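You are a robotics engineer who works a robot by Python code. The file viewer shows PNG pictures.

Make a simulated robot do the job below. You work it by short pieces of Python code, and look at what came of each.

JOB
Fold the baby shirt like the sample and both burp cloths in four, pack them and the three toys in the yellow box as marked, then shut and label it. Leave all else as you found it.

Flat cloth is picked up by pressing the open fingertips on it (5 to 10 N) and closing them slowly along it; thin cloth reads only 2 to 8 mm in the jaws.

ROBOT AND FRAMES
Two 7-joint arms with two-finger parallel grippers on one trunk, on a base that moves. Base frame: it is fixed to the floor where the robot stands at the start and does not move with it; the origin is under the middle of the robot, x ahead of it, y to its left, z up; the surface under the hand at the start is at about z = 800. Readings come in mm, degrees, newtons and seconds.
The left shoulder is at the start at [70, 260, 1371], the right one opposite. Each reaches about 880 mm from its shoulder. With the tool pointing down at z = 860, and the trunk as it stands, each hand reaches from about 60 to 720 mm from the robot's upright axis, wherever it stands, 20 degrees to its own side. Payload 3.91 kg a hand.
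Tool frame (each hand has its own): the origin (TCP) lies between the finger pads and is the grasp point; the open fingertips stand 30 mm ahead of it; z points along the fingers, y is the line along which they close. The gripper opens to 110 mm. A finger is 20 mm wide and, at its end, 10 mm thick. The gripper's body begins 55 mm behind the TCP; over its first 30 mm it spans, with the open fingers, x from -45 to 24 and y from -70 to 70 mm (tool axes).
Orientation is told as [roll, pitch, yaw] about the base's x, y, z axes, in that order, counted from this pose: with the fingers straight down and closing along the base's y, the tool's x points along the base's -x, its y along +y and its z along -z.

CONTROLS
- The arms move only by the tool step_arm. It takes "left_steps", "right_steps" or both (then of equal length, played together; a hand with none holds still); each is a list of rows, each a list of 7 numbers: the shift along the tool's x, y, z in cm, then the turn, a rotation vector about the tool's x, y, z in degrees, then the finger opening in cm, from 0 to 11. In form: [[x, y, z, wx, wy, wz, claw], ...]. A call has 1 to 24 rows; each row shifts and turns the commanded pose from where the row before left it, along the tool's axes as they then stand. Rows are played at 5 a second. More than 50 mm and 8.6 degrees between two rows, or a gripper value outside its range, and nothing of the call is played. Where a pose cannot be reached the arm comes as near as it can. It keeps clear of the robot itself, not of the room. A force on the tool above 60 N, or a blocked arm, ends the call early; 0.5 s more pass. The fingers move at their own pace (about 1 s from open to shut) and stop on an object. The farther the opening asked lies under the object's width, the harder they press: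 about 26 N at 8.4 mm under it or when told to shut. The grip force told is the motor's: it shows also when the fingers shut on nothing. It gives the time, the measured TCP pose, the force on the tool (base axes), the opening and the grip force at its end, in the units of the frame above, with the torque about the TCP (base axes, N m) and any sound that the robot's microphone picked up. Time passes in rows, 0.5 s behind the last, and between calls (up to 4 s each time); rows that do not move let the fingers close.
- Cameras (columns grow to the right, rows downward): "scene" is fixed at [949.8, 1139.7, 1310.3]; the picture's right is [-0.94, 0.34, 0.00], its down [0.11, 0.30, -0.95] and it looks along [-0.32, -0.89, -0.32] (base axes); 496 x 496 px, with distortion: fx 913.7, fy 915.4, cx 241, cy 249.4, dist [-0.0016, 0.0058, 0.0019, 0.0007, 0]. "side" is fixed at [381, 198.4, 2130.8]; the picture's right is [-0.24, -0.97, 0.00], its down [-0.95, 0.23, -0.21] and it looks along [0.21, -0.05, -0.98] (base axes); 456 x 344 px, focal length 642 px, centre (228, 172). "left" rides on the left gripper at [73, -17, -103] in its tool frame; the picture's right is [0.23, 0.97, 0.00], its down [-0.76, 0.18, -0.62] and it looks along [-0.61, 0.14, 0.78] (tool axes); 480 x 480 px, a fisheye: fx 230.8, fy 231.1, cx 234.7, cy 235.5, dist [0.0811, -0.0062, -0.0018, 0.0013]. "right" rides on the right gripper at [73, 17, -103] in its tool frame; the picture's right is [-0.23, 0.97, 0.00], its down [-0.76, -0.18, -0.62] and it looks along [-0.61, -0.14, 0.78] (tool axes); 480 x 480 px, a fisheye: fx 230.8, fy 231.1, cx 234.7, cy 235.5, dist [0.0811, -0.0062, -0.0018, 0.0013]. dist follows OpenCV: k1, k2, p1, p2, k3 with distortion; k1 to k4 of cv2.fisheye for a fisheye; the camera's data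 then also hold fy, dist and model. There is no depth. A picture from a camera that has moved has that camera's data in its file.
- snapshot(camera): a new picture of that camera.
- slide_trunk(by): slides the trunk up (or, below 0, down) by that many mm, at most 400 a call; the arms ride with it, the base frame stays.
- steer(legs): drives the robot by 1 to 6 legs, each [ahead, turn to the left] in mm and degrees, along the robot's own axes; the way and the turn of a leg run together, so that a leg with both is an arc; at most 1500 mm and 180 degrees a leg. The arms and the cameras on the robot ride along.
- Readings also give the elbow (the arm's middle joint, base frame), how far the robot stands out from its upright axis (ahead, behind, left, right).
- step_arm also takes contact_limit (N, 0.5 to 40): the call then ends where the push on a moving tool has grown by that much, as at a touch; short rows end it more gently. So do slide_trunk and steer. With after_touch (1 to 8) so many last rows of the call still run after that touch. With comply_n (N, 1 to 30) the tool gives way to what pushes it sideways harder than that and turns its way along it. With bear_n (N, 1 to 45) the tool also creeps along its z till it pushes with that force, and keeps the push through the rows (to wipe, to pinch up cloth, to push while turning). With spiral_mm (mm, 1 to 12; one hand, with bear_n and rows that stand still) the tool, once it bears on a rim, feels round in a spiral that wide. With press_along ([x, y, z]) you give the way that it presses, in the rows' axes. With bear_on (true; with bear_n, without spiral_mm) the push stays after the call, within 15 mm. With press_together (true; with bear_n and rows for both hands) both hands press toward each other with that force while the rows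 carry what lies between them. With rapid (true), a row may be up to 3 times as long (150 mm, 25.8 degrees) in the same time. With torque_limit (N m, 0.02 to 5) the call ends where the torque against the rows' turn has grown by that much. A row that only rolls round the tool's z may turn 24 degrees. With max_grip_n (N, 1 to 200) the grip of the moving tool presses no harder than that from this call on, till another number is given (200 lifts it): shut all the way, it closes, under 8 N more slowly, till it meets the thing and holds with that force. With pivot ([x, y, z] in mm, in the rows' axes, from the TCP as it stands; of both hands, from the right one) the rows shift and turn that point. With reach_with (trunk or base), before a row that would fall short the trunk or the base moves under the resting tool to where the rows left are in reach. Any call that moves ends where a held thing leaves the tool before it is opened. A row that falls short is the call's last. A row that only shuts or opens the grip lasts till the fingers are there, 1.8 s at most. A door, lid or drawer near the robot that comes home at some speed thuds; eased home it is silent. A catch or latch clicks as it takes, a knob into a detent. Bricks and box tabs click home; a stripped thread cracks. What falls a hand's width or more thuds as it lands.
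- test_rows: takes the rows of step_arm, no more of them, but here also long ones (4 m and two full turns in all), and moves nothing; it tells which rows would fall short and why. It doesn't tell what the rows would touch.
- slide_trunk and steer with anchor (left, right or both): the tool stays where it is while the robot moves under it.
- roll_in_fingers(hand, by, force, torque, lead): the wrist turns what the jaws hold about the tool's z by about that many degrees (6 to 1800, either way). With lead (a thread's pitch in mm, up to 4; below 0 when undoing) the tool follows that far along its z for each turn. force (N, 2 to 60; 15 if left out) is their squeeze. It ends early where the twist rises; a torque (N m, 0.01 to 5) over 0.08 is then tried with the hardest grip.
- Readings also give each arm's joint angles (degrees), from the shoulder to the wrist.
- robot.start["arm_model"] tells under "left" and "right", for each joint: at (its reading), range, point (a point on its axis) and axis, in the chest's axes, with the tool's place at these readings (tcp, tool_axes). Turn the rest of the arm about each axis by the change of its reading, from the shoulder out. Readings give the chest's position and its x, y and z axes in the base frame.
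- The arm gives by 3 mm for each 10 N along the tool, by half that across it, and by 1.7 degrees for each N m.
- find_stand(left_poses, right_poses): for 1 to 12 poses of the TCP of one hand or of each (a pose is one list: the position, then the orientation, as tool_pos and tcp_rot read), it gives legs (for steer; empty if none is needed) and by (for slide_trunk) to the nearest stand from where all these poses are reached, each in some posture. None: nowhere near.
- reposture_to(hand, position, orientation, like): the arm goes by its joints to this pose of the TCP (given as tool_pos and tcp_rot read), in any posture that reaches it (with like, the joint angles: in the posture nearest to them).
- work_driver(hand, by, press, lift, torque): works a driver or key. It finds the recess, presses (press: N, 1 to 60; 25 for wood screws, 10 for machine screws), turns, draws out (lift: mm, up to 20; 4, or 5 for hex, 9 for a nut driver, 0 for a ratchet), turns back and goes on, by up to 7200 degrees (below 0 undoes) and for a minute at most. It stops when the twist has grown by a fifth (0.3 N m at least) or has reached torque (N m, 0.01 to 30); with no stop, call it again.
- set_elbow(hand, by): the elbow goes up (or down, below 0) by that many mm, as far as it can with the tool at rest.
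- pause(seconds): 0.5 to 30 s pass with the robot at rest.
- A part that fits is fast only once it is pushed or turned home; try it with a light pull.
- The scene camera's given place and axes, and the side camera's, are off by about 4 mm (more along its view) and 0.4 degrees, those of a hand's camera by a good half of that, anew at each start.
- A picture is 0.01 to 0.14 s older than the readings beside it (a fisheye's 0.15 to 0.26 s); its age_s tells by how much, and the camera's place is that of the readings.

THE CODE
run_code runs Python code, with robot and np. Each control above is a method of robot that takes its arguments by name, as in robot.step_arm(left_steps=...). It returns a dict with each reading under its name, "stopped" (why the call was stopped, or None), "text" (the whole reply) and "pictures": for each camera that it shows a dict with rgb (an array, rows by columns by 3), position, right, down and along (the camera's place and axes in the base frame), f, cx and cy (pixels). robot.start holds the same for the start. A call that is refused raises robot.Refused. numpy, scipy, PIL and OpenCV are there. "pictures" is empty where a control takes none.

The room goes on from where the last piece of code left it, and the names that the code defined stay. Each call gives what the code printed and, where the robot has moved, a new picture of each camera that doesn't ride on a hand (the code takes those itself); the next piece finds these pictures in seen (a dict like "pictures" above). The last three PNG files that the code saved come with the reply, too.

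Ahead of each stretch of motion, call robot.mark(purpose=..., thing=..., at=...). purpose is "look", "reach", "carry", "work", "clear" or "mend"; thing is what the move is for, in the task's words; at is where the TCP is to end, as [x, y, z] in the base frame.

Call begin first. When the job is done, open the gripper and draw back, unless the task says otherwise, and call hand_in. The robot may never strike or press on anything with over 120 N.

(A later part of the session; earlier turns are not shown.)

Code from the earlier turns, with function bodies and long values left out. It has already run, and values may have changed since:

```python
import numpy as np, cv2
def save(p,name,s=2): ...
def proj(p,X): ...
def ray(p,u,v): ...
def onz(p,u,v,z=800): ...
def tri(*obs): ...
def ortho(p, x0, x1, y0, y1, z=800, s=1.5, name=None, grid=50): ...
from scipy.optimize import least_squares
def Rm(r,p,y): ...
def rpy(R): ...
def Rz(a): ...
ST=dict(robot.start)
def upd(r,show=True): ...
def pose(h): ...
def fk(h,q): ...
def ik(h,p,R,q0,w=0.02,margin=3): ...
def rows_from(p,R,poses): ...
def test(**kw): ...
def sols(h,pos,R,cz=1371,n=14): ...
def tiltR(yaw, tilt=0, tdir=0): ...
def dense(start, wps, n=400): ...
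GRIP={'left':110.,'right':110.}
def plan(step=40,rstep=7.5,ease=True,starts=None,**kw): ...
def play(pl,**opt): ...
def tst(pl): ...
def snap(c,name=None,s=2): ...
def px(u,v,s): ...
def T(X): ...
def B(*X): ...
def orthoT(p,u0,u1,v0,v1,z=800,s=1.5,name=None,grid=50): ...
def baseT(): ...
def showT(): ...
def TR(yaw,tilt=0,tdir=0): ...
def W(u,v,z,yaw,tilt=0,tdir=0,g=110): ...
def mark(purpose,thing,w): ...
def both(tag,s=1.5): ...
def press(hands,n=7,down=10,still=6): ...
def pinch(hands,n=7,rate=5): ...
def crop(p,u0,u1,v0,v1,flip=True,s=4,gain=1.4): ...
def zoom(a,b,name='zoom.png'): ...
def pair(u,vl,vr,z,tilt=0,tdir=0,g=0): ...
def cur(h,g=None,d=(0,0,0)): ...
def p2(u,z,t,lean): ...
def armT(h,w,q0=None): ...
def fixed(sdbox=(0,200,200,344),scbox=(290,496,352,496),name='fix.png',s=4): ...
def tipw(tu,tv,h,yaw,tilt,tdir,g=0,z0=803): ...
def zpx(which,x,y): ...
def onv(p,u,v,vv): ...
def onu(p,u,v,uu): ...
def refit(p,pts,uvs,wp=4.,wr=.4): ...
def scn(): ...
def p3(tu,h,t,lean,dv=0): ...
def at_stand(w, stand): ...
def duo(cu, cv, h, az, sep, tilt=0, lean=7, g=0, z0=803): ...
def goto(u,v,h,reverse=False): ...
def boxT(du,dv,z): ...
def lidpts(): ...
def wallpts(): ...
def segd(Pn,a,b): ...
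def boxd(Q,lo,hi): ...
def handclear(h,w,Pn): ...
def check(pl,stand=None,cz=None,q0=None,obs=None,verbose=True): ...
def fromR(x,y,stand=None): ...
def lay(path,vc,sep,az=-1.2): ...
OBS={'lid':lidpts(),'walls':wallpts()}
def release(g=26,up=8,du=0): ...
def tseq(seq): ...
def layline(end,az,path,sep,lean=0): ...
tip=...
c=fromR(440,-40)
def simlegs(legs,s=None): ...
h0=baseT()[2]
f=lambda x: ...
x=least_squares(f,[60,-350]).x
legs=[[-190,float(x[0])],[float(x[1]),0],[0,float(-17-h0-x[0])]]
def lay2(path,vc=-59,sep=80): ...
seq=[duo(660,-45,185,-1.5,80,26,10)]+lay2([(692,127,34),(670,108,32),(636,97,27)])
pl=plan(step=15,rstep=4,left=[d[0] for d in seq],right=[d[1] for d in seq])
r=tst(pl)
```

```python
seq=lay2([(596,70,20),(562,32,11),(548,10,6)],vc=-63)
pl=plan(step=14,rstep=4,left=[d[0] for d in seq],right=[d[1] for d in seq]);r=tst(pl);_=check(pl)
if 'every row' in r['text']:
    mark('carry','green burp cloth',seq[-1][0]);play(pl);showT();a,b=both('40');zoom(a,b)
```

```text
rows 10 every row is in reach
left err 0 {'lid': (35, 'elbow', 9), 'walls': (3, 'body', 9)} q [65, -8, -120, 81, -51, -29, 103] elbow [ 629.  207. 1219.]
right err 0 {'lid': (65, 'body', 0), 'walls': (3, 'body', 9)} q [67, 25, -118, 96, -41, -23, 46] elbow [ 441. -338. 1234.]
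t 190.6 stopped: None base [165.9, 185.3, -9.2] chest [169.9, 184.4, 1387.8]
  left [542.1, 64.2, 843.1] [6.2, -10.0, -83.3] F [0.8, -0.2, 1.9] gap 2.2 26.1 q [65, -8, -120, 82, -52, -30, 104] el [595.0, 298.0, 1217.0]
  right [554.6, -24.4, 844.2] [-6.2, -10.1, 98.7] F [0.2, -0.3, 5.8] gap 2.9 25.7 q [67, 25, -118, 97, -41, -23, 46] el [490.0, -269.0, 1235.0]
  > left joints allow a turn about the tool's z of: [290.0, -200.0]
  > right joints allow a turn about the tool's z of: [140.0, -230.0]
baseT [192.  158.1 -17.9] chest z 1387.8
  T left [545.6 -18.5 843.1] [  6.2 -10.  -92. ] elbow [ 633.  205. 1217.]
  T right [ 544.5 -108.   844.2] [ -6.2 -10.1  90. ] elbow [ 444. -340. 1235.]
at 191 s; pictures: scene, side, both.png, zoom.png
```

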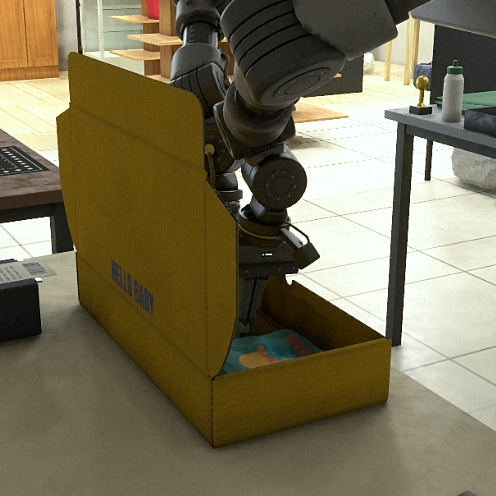

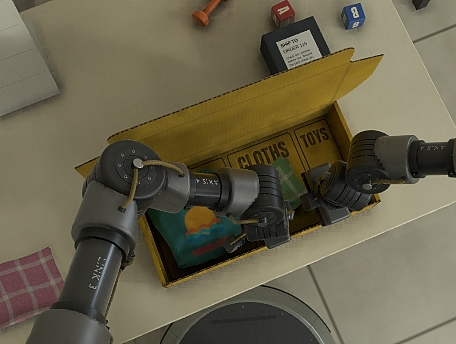

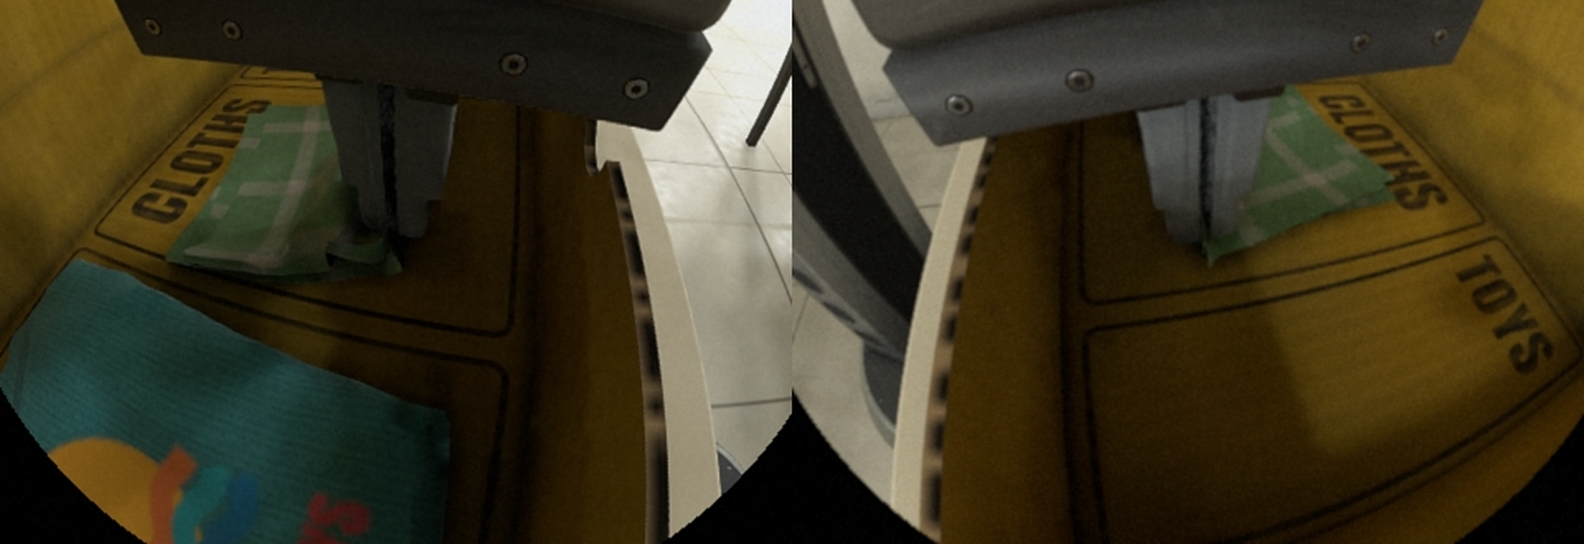

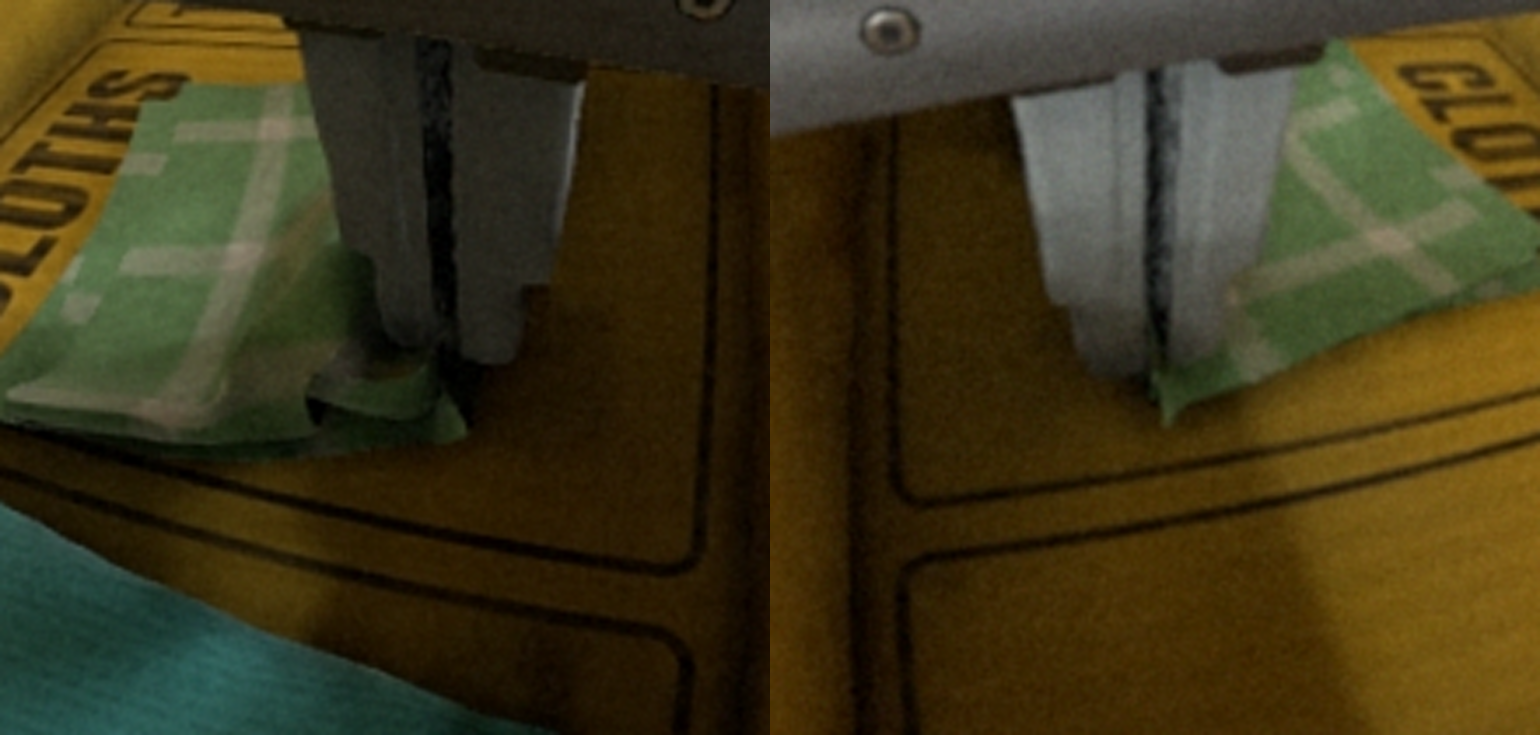

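```python
rel={h:[cur(h,10,(0,0,5)),cur(h,22,(0,0,9)),cur(h,22,(0,0,9))] for h in GRIP}
seq=[duo(548,-63,70,-1,86,6,10,30),duo(580,10,150,8,130,3,6,40),duo(615,-15,165,10,150,0,4,40)]
c=fromR(440,-40);seq=[seq[0],duo(585,-35,135,5,115,3,8,40),duo(c[0]+8,c[1],165,baseT()[2]+30,130,0,6,40)]
pl=plan(step=28,starts={h:rel[h][-1] for h in rel},left=[d[0] for d in seq],right=[d[1] for d in seq])
for h in pl: pl[h]=rel[h]+pl[h]
r=tst(pl);_=check(pl)
if 'every row' in r['text']:
    mark('clear','green burp cloth',seq[-1][0]);play(pl);showT();a,b=both('41')
    _=orthoT(a,460,760,-160,240,808,2.4,'o1.png',25);_=orthoT(b,460,760,-160,100,808,2.4,'o2.png',25)
```

```text
rows 11 every row is in reach
left err 0 {'lid': (35, 'elbow', 2), 'walls': (8, 'body', 0)} q [82, 5, -107, 106, -70, -16, 129] elbow [ 697.  274. 1328.]
right err 0 {'lid': (23, 'body', 10), 'walls': (9, 'body', 0)} q [87, 15, -113, 96, -62, -1, 51] elbow [ 512. -290. 1358.]
t 193.3 stopped: None base [165.9, 185.3, -9.2] chest [170.1, 183.0, 1387.4]
  left [577.5, 140.7, 997.6] [-0.2, -6.2, -69.1] F [0.2, 0.3, 0.0] gap 40.3 0.0 q [82, 6, -107, 108, -71, -17, 130] el [653.0, 378.0, 1325.0]
  right [625.9, 12.4, 996.3] [0.0, -6.1, 110.7] F [-0.2, -0.3, 0.1] gap 40.7 0.0 q [87, 14, -113, 97, -62, -2, 52] el [553.0, -211.0, 1356.0]
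  > left joints allow a turn about the tool's z of: [310.0, -40.0]
  > right joints allow a turn about the tool's z of: [120.0, -230.0]
baseT [192.  158.1 -17.9] chest z 1387.4
  T left [592.1  51.7 997.6] [ -0.2  -6.2 -77.8] elbow [ 703.  275. 1325.]
  T right [620.6 -82.4 996.3] [  0.   -6.1 102. ] elbow [ 515. -292. 1356.]
at 193 s; pictures: scene, side, both.png, o1.png, o2.png
```

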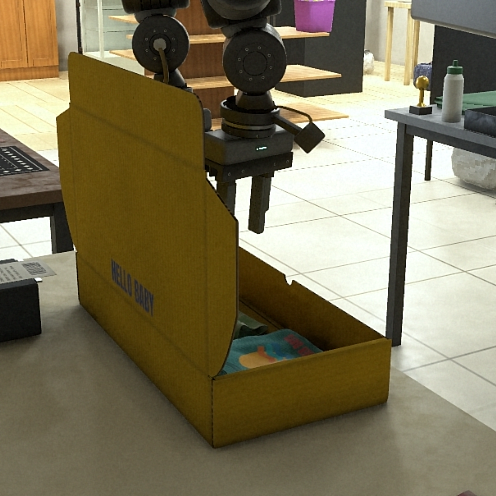

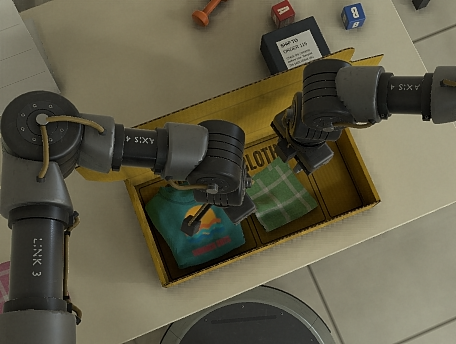

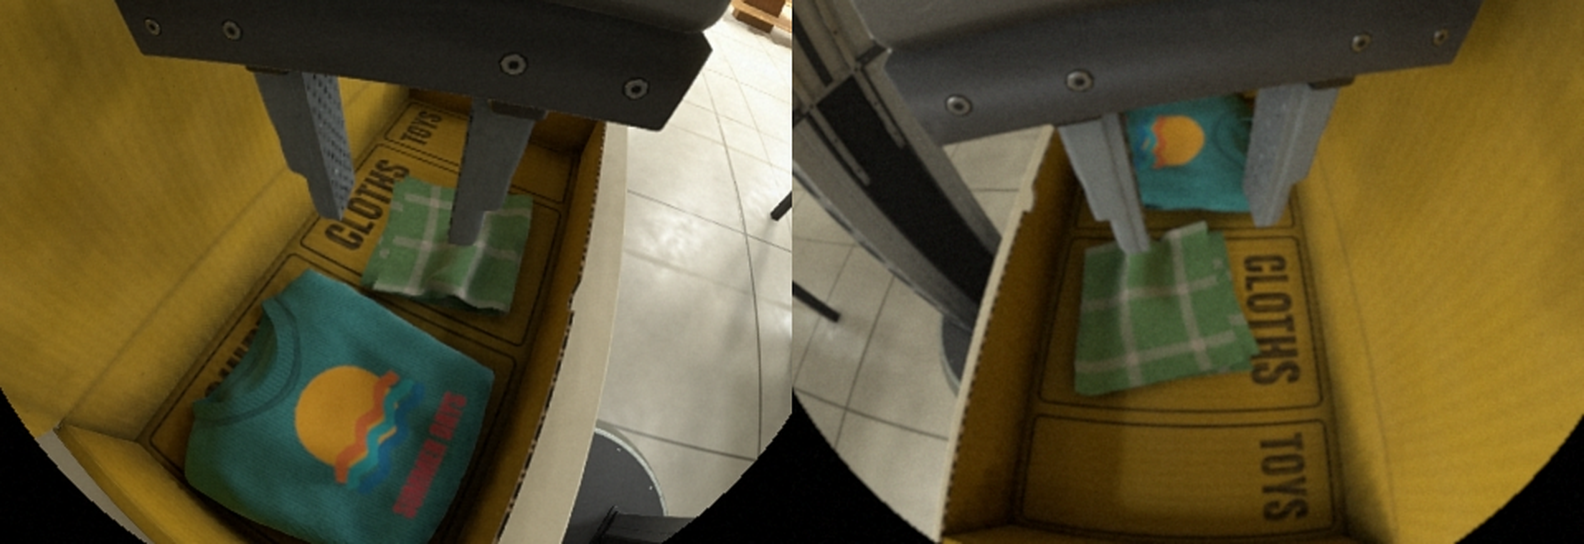

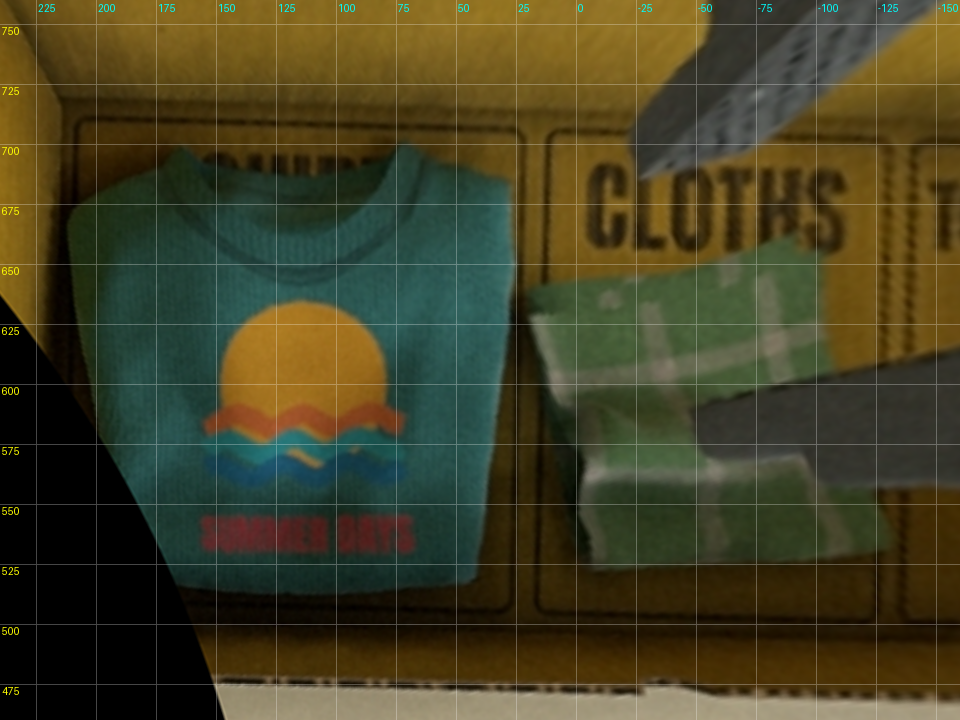

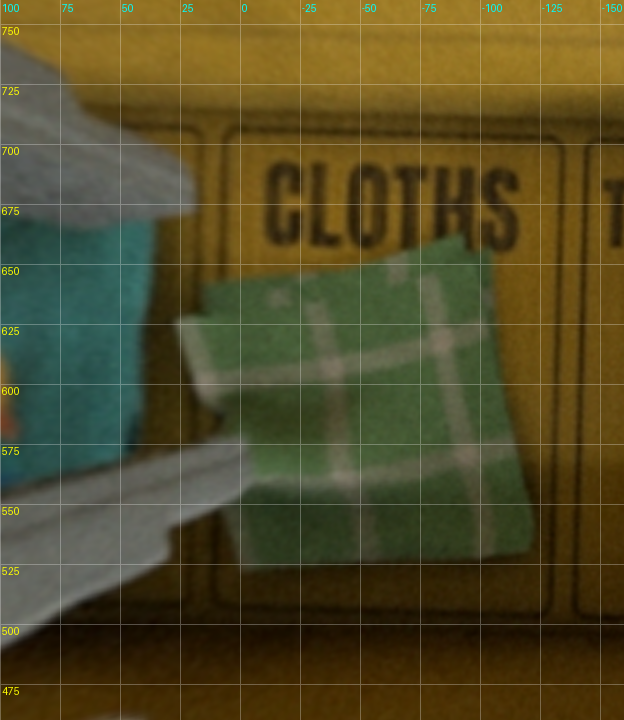

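```python
b0=baseT()
for hh in(46,50,54):
    S=(b0[0],b0[1],hh);print(hh,end=' ');tseq([(duo(600,520,80,86,110,0,9),S),(duo(611.5,545,-3,90,82,0,10),S),(duo(611.5,545,140,88,82,0,10),S)])
sd=snap('side');_=orthoT(sd,500,720,400,620,803,3,'o1.png',25)
```

```text
46 right hand would fall short: row 2 (row 2: joint 3 at its end (1 is at the shoulder); short by 17.0 mm and 1.0 degrees; another posture of the arm reaches the last pose; with reach_with the robot looks for a place from which the rows are in reach)
50 every row is in reach
54 every row is in reach
at 193 s; pictures: scene, side, o1.png
```

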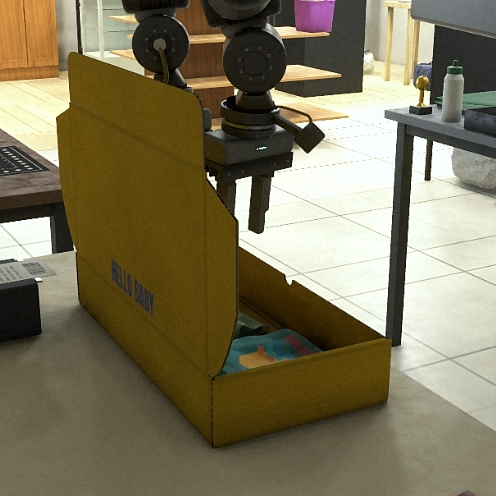

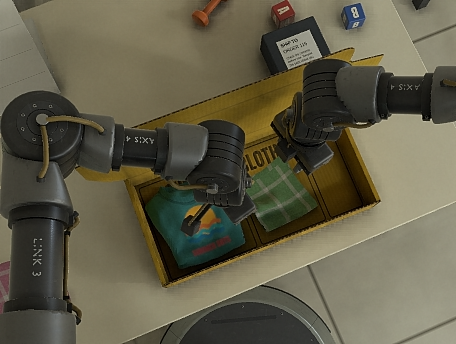

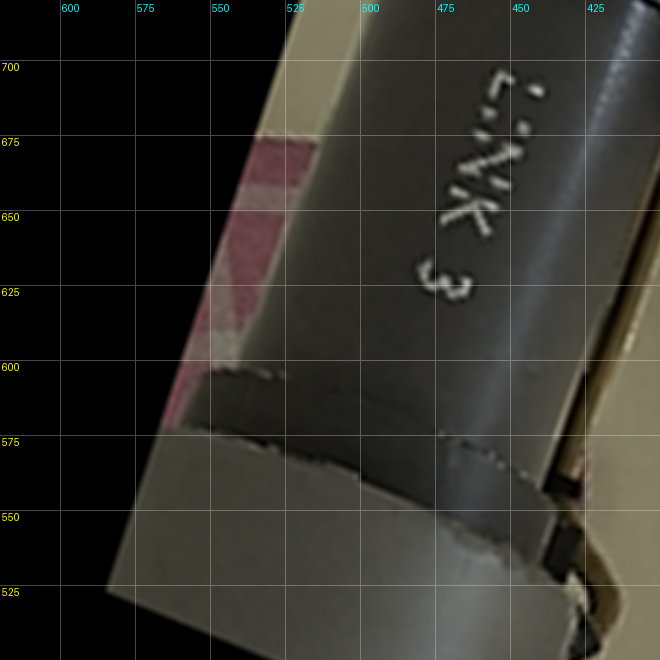

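```python
def sweep(legs,hands=None,qs=None,n=8):
    # clearance of the resting arms while the base drives
    s0=baseT();out={}
    x,y,hd=ST['robot x, y, heading'];o=np.array([x,y,0])
    for h in('left','right'):
        w=(hands or {}).get(h) or cur(h);q=(qs or {}).get(h,np.array(ST[h+'_joint angles']));Jr=fk(h,q)[2]+[0,0,ST['chest position'][2]]
        s=s0.copy();worst=(999,)
        for L,a in legs:
            for k in range(1,n+1):
                t=simlegs([[L*k/n,a*k/n]],s);Q=Rz(t[2]-s0[2]);ww=(Q@(w[0]-o)+B(t[0],t[1],0),Q@w[1],w[2])
                J=Jr@Rz(t[2]).T+[t[0],t[1],0]
                for on,Pn in OBS.items():
                    d=handclear(h,ww,Pn);d.update(upper=segd(Pn,J[1],J[3])-58,elbow=segd(Pn,J[3],J[3])-72,fore=segd(Pn,J[3],J[4])-55,wrist=segd(Pn,J[4],J[5])-65)
                    kk=min(d,key=d.get)
                    if d[kk]<worst[0]: worst=(round(float(d[kk])),on,kk,t.round().tolist())
            s=simlegs([[L,a]],s)
        out[h]=worst
    print('sweep',out);return min(v[0] for v in out.values())
c=fromR(395,-5);d=duo(c[0],c[1],160,baseT()[2]+15,125,0,7,40)
pl=plan(step=28,left=[d[0]],right=[d[1]]);r=tst(pl);qs=check(pl)
cl=sweep([[0,72]],{'left':d[0],'right':d[1]},qs,n=14)
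if 'every row' in r['text'] and cl>25:
    mark('reach','pink burp cloth',B(570,545,850));play(pl)
    upd(robot.steer(legs=[[0,72]]),False);showT();a,b=both('42')
    _=orthoT(b,500,720,400,700,803,2.5,'o2.png',25)
```

```text
rows 4 every row is in reach
left err 0 {'lid': (63, 'body', 0), 'walls': (91, 'fing', 3)} q [81, 11, -109, 117, -69, -20, 118] elbow [ 705.  312. 1321.]
right err 0 {'lid': (34, 'body', 0), 'walls': (89, 'fing', 3)} q [84, 13, -111, 109, -64, -11, 79] elbow [ 514. -281. 1337.]
sweep {'left': (80, 'lid', 'body', [192.0, 158.0, -8.0]), 'right': (35, 'lid', 'body', [192.0, 158.0, 8.0])}
t 194.6 stopped: None base [165.9, 185.3, -9.2] chest [170.3, 184.2, 1386.4]
  left [548.2, 183.4, 992.3] [0.1, -6.9, -84.7] F [0.1, 0.3, 0.3] gap 40.3 0.1 q [82, 11, -110, 118, -68, -21, 119] el [656.0, 411.0, 1323.0]
  right [561.0, 51.8, 992.8] [-0.2, -6.9, 96.2] F [-0.4, -0.3, 0.1] gap 40.7 0.1 q [83, 13, -110, 110, -65, -12, 79] el [554.0, -201.0, 1333.0]
  > left joints allow a turn about the tool's z of: [300.0, -50.0]
  > right joints allow a turn about the tool's z of: [90.0, -260.0]
baseT [195.2 157.2  55.4] chest z 1386.4
  T left [358.3 499.  991.6] [  0.1  -6.9 -19.9] elbow [ 197.  693. 1322.]
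  T right [483.6 453.8 991.9] [-1.000e-01 -6.800e+00  1.605e+02] elbow [ 708.  339. 1332.]
at 198 s; pictures: scene, side, both.png, o2.png
```

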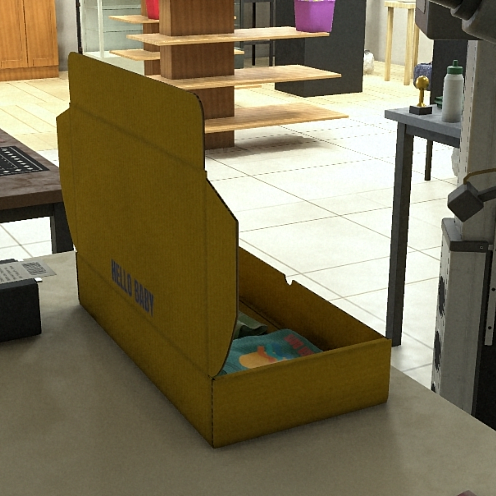

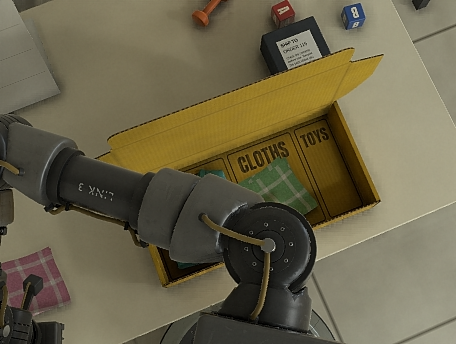

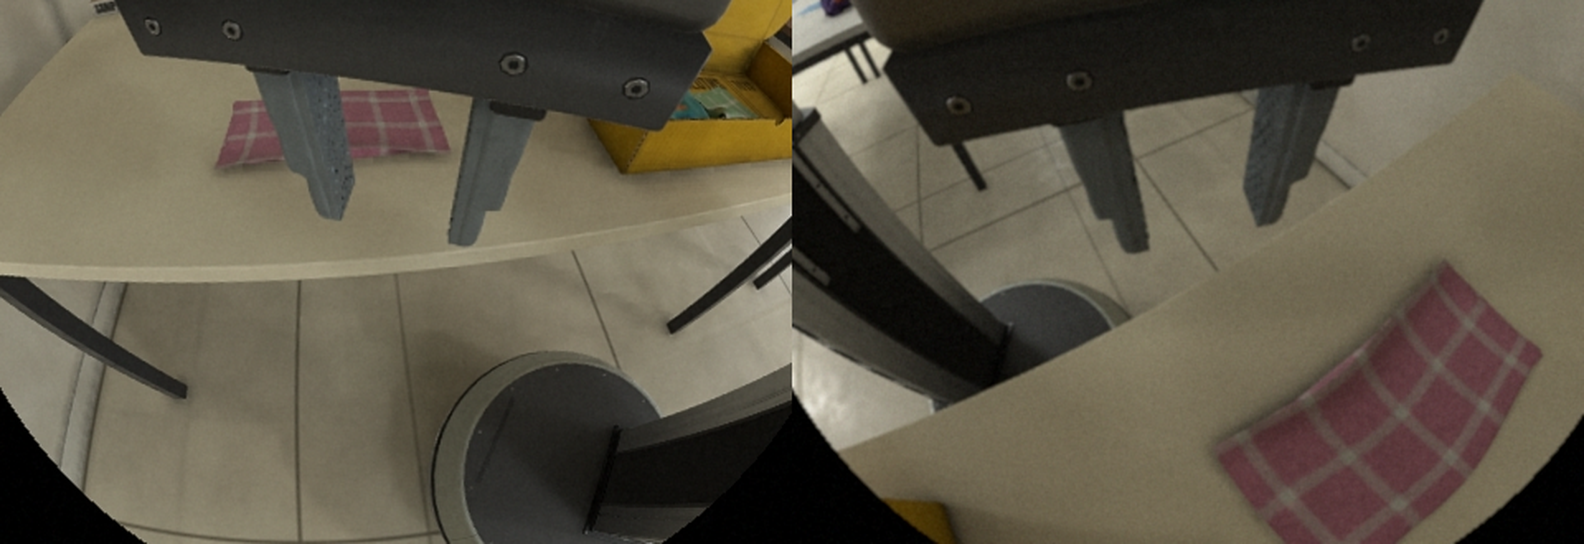

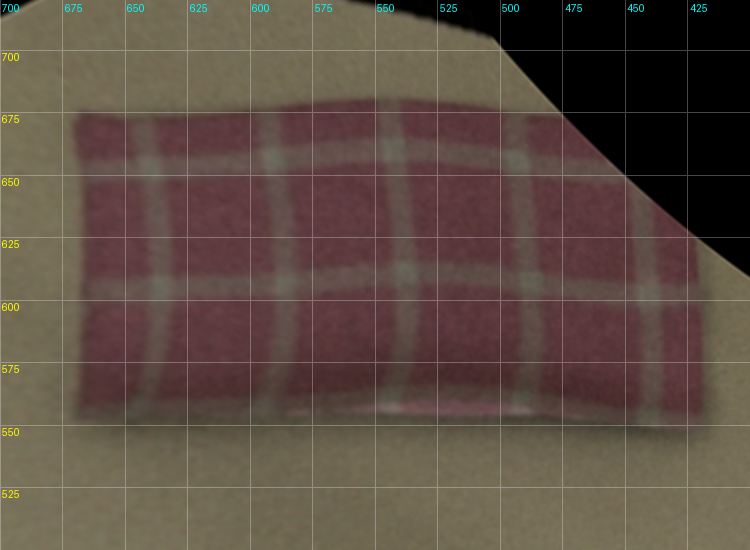

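```python
d1=duo(595,535,75,86,105,0,8,40);d2=duo(617,544,16,90,92,0,8,40);d3=duo(613.5,544,4,90,96,0,8,40)
pl=plan(step=30,left=[d1[0],d2[0]],right=[d1[1],d2[1]])
pl['left'].append(d3[0]);pl['right'].append(d3[1]);r=tst(pl);_=check(pl)
if 'every row' in r['text']:
    mark('reach','pink burp cloth',d3[0]);play(pl)
    mark('work','pink burp cloth',B(562,544,833))
    r=press(['left','right'],n=7,down=2,still=5)
    if min(ST['left_force'][2],ST['right_force'][2])>4: r=pinch(['left','right'],n=7,rate=6)
    showT();a,b=both('43');zoom(a,b);print(tip('left'),tip('right'),np.linalg.norm(tip('left')-tip('right')))
```

```text
rows 12 every row is in reach
left err 0 {'lid': (243, 'body', 10), 'walls': (253, 'body', 11)} q [64, -21, -119, 32, -51, 2, 94] elbow [ 323.  521. 1220.]
right err 0 {'lid': (103, 'elbow', 11), 'walls': (210, 'fing', 0)} q [71, 5, -129, 42, -46, 21, 15] elbow [ 654.  353. 1244.]
t 201.1 stopped: None base [169.2, 184.9, 64.1] chest [170.2, 184.7, 1387.0]
  left [473.1, 622.1, 836.9] [-0.2, -7.8, 8.5] F [0.1, 0.2, 0.7] gap 40.3 0.0 q [63, -20, -116, 30, -53, -1, 91] el [241.0, 562.0, 1217.0]
  right [574.5, 638.2, 836.6] [-0.1, -8.2, -171.5] F [0.2, -0.3, 0.0] gap 40.7 0.0 q [70, 4, -126, 41, -48, 20, 13] el [593.0, 446.0, 1241.0]
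  > left joints allow a turn about the tool's z of: [290.0, -140.0]
  > right joints allow a turn about the tool's z of: [330.0, -200.0]
t 203.0 stopped: None base [169.2, 184.9, 64.1] chest [169.3, 183.0, 1386.9]
  left [474.0, 623.1, 832.8] [0.1, -7.8, 8.5] F [-0.1, 0.0, 6.3] gap 40.3 0.1 q [62, -22, -117, 26, -52, 2, 89] el [247.0, 550.0, 1213.0]
  right [574.9, 638.3, 832.2] [0.0, -7.9, -171.2] F [-0.5, -1.4, 7.1] gap 40.7 0.1 q [69, 3, -127, 38, -47, 22, 13] el [585.0, 447.0, 1235.0]
  > left joints allow a turn about the tool's z of: [60.0, -10.0]
  > right joints allow a turn about the tool's z of: [220.0, -200.0]
t 206.1 stopped: None base [169.1, 184.9, 64.1] chest [169.2, 183.1, 1387.0]
  left [474.1, 622.9, 833.4] [-0.1, -8.1, 8.5] F [-0.1, 0.2, 8.2] gap 6.2 20.4 q [62, -22, -116, 27, -52, 1, 90] el [244.0, 554.0, 1213.0]
  right [574.6, 638.1, 832.2] [-0.2, -8.1, -171.3] F [-0.2, 0.2, 7.5] gap 2.0 26.2 q [69, 4, -127, 38, -47, 21, 13] el [587.0, 446.0, 1235.0]
  > left joints allow a turn about the tool's z of: [70.0, -20.0]
  > right joints allow a turn about the tool's z of: [190.0, -200.0]
baseT [195.1 157.2  55.4] chest z 1387.0
  T left [562.9 544.  833.4] [-0.1 -8.1 -0.2] elbow [ 325.  511. 1213.]
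  T right [664.5 543.8 832.2] [ -0.2  -8.1 180. ] elbow [ 648.  352. 1235.]
[567.09213867 543.95297259 803.69933551] [660.28110555 543.9482014  802.49947122] 93.19669118007174
at 206 s; pictures: scene, side, both.png, zoom.png
```

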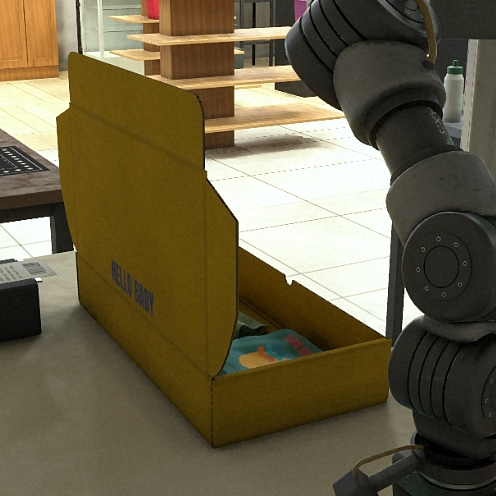

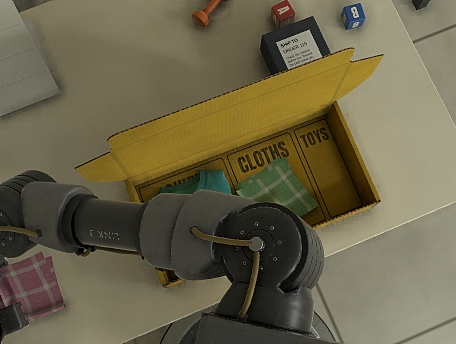

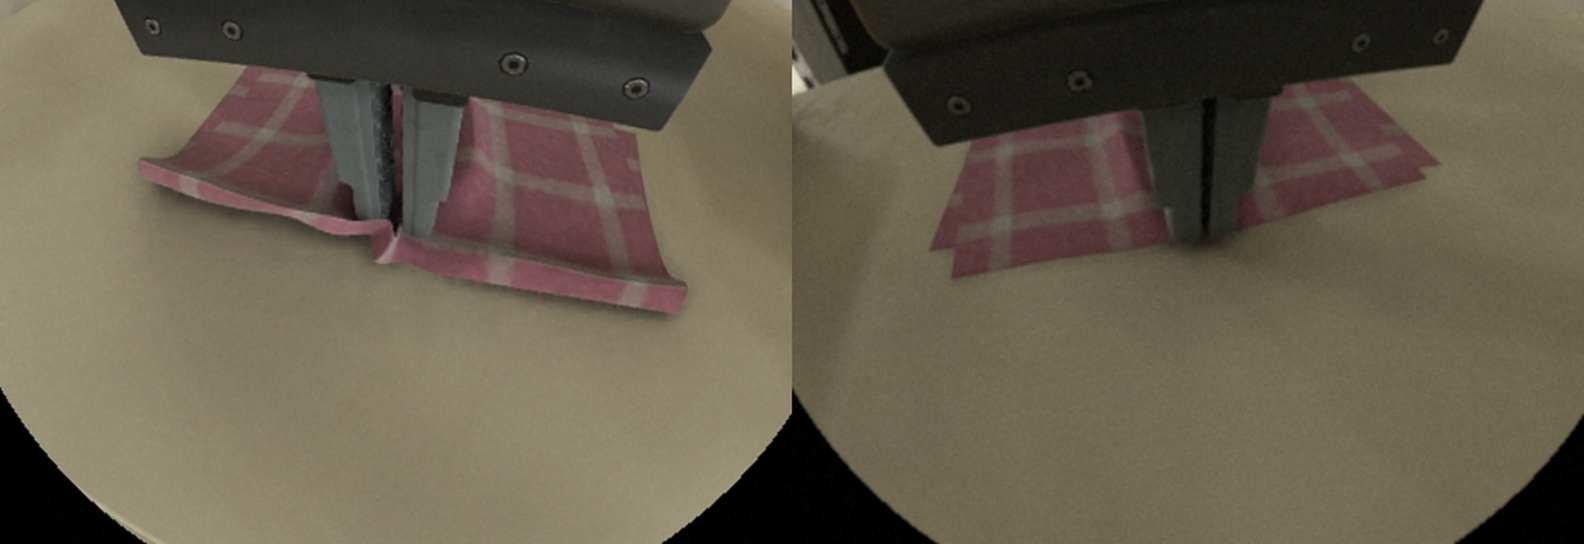

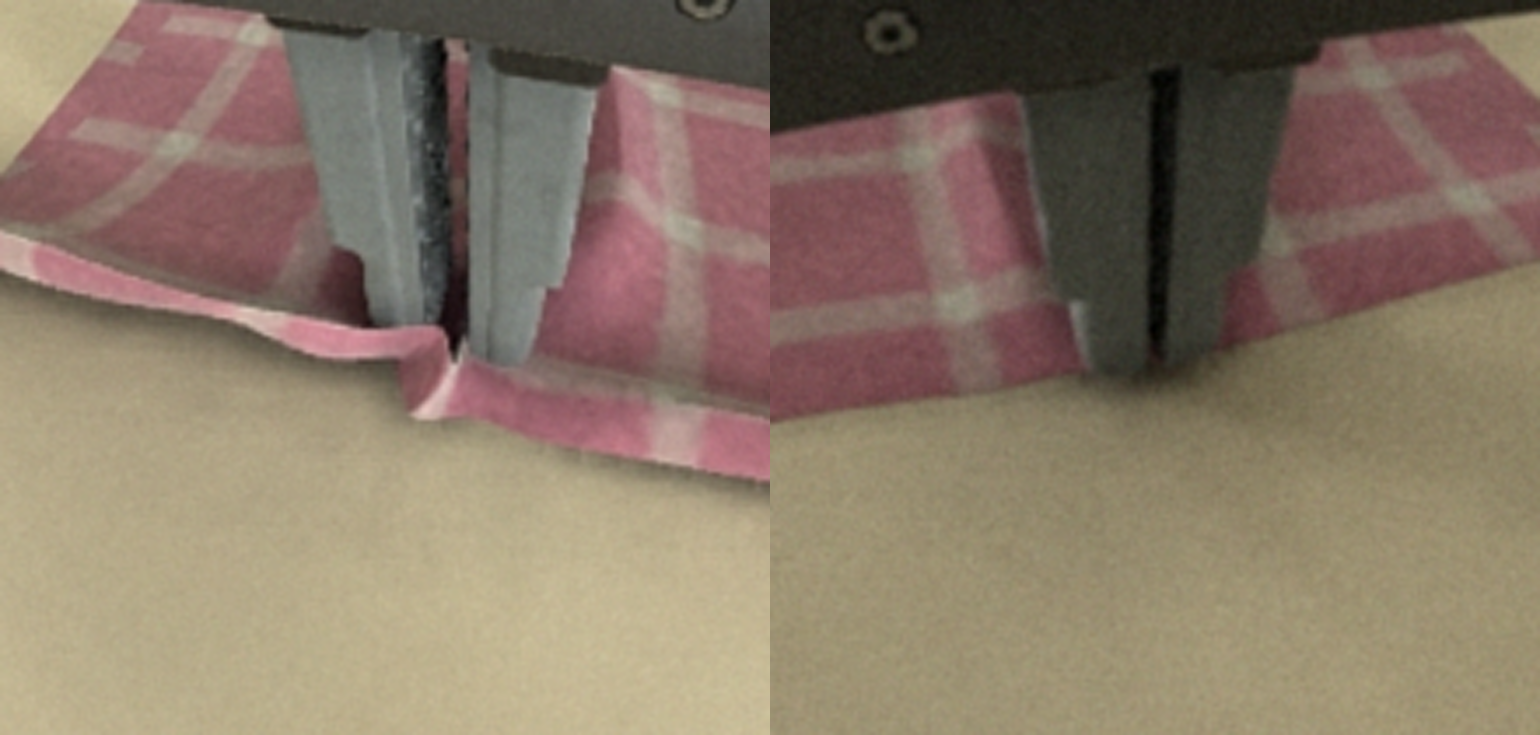

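```python
mark('mend','pink burp cloth',B(562,544,833))
rows=[[0,0,0,0,0,0,g/10] for g in(12,19,26,33,40,40)]
upd(robot.step_arm(left_steps=rows,right_steps=rows,bear_n=4));GRIP.update(left=40.,right=40.)
d=duo(612,544,32,90,92,0,10,40)
pl=plan(step=16,left=[cur('left',40,(0,0,14)),d[0]],right=[cur('right',40,(0,0,14)),d[1]]);r=tst(pl)
if 'every row' in r['text']:
    play(pl);a,b=both('44')
    _=orthoT(a,500,720,400,700,803,2.5,'o1.png',25);_=orthoT(b,500,720,400,700,803,2.5,'o2.png',25)
```

```text
t 207.9 stopped: None base [169.2, 184.9, 64.1] chest [169.7, 183.6, 1386.9]
  left [473.6, 623.2, 832.9] [0.1, -8.0, 8.8] F [0.2, 0.3, 2.2] gap 39.4 0.1 q [62, -21, -116, 28, -52, 0, 90] el [243.0, 555.0, 1213.0]
  right [574.6, 637.7, 832.2] [-0.2, -8.0, -171.4] F [0.2, -0.4, 3.7] gap 40.3 0.1 q [69, 4, -126, 39, -47, 21, 13] el [589.0, 446.0, 1236.0]
  > left joints allow a turn about the tool's z of: [70.0, -140.0]
  > right joints allow a turn about the tool's z of: [210.0, -200.0]
rows 4 every row is in reach
t 209.2 stopped: None base [169.1, 184.9, 64.1] chest [170.1, 184.8, 1387.0]
  left [472.0, 622.2, 863.6] [-0.1, -10.2, 8.8] F [-0.1, 0.3, -0.2] gap 39.6 0.1 q [66, -14, -110, 46, -54, -8, 96] el [217.0, 601.0, 1231.0]
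  right [573.3, 638.5, 863.3] [0.4, -10.2, -171.5] F [0.5, -0.5, 0.3] gap 40.5 0.0 q [73, 7, -123, 46, -50, 20, 14] el [610.0, 445.0, 1261.0]
  > left joints allow a turn about the tool's z of: [290.0, -140.0]
  > right joints allow a turn about the tool's z of: [360.0, -200.0]
at 209 s; pictures: scene, side, both.png, o1.png, o2.png
```

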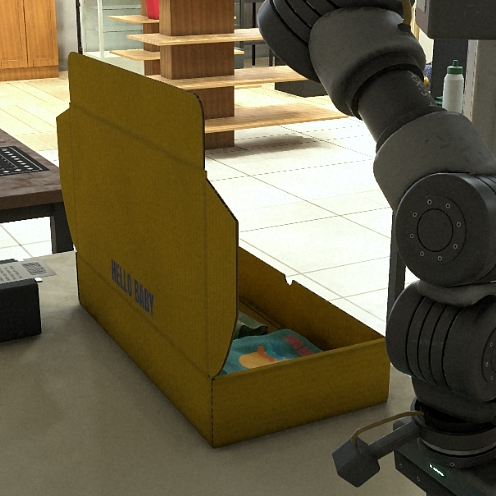

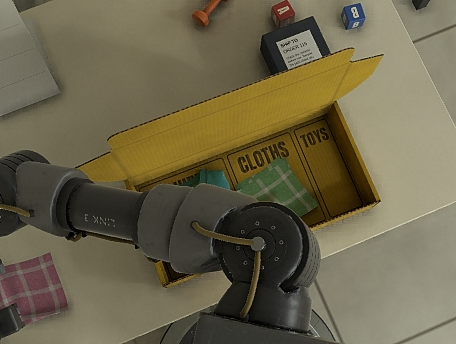

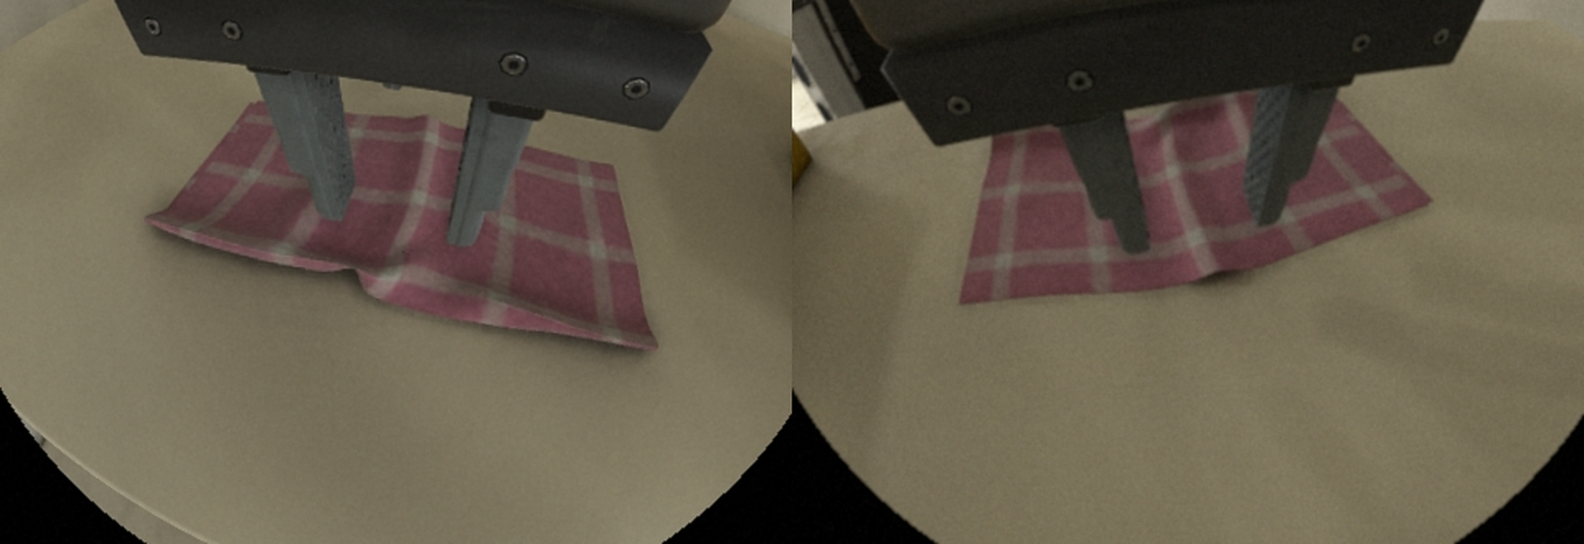

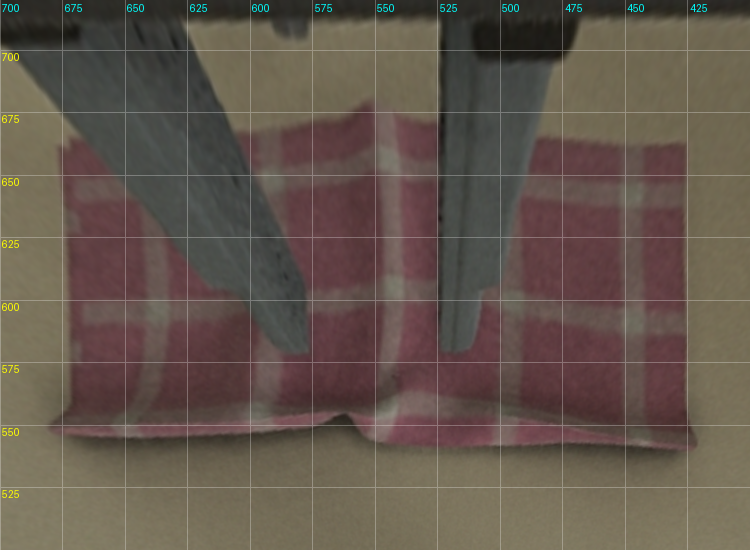

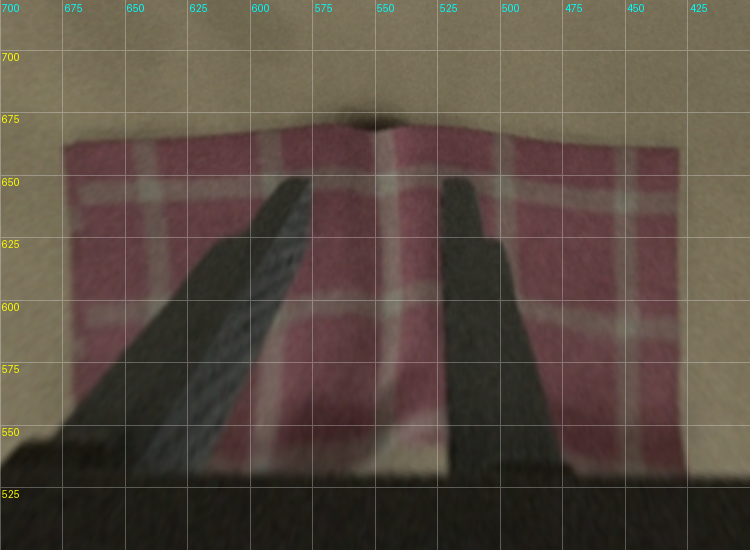

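```python
d=duo(604.5,550,13,90,81,0,11.5,44)
pl=plan(step=14,left=[d[0]],right=[d[1]]);r=tst(pl)
if 'every row' in r['text']:
    mark('mend','pink burp cloth',d[0]);play(pl)
    r=press(['left','right'],n=8,down=6,still=5)
    if min(ST['left_force'][2],ST['right_force'][2])>4: r=pinch(['left','right'],n=8,rate=6)
    showT();a,b=both('45');zoom(a,b);print(tip('left'),tip('right'),np.linalg.norm(tip('left')-tip('right')))
```

```text
rows 2 every row is in reach
t 210.1 stopped: None base [169.2, 184.9, 64.1] chest [170.8, 184.2, 1386.9]
  left [468.7, 627.8, 845.1] [0.2, -11.2, 8.2] F [-0.1, 0.0, -0.1] gap 43.6 0.0 q [64, -14, -111, 43, -51, -8, 92] el [213.0, 597.0, 1219.0]
  right [560.3, 641.5, 845.1] [-0.2, -11.2, -170.9] F [0.3, -0.3, 0.3] gap 44.4 0.1 q [70, 4, -124, 41, -49, 22, 12] el [592.0, 448.0, 1244.0]
  > left joints allow a turn about the tool's z of: [290.0, -150.0]
  > right joints allow a turn about the tool's z of: [210.0, -200.0]
t 211.5 stopped: None base [169.2, 184.9, 64.1] chest [169.1, 183.0, 1387.1]
  left [470.6, 628.1, 833.2] [0.2, -11.3, 8.2] F [-0.7, 0.6, 7.7] gap 43.6 0.1 q [62, -16, -112, 37, -49, -6, 90] el [221.0, 582.0, 1211.0]
  right [557.0, 642.2, 832.9] [-0.3, -10.9, -170.9] F [1.7, -0.3, 9.3] gap 44.4 0.1 q [68, 2, -126, 36, -48, 24, 12] el [576.0, 449.0, 1231.0]
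  > left joints allow a turn about the tool's z of: [290.0, -150.0]
  > right joints allow a turn about the tool's z of: [180.0, -200.0]
t 220.1 stopped: None base [169.2, 184.9, 64.1] chest [168.9, 182.9, 1387.0]
  left [471.7, 628.7, 833.2] [0.1, -11.6, 8.5] F [-0.4, -0.1, 8.7] gap 5.7 2.2 q [62, -16, -112, 36, -49, -6, 90] el [221.0, 582.0, 1210.1]
  right [556.3, 642.0, 832.9] [-0.6, -11.1, -171.1] F [-0.5, 0.3, 8.3] gap 7.9 24.2 q [68, 3, -125, 37, -48, 24, 12] el [579.0, 448.0, 1231.0]
  > left joints allow a turn about the tool's z of: [290.0, -150.0]
  > right joints allow a turn about the tool's z of: [180.0, -200.0]
baseT [195.2 157.2  55.4] chest z 1387.0
  T left [561.4 550.1 833.2] [  0.1 -11.6  -0.2] elbow [ 306.  542. 1210.]
  T right [647.  550.5 832.9] [  -0.6  -11.1 -179.8] elbow [ 640.  355. 1231.]
[567.40271856 550.1476805  803.81278727] [641.2321921  550.76067293 803.46283423] 73.83284763592872
at 220 s; pictures: scene, side, both.png, zoom.png
```

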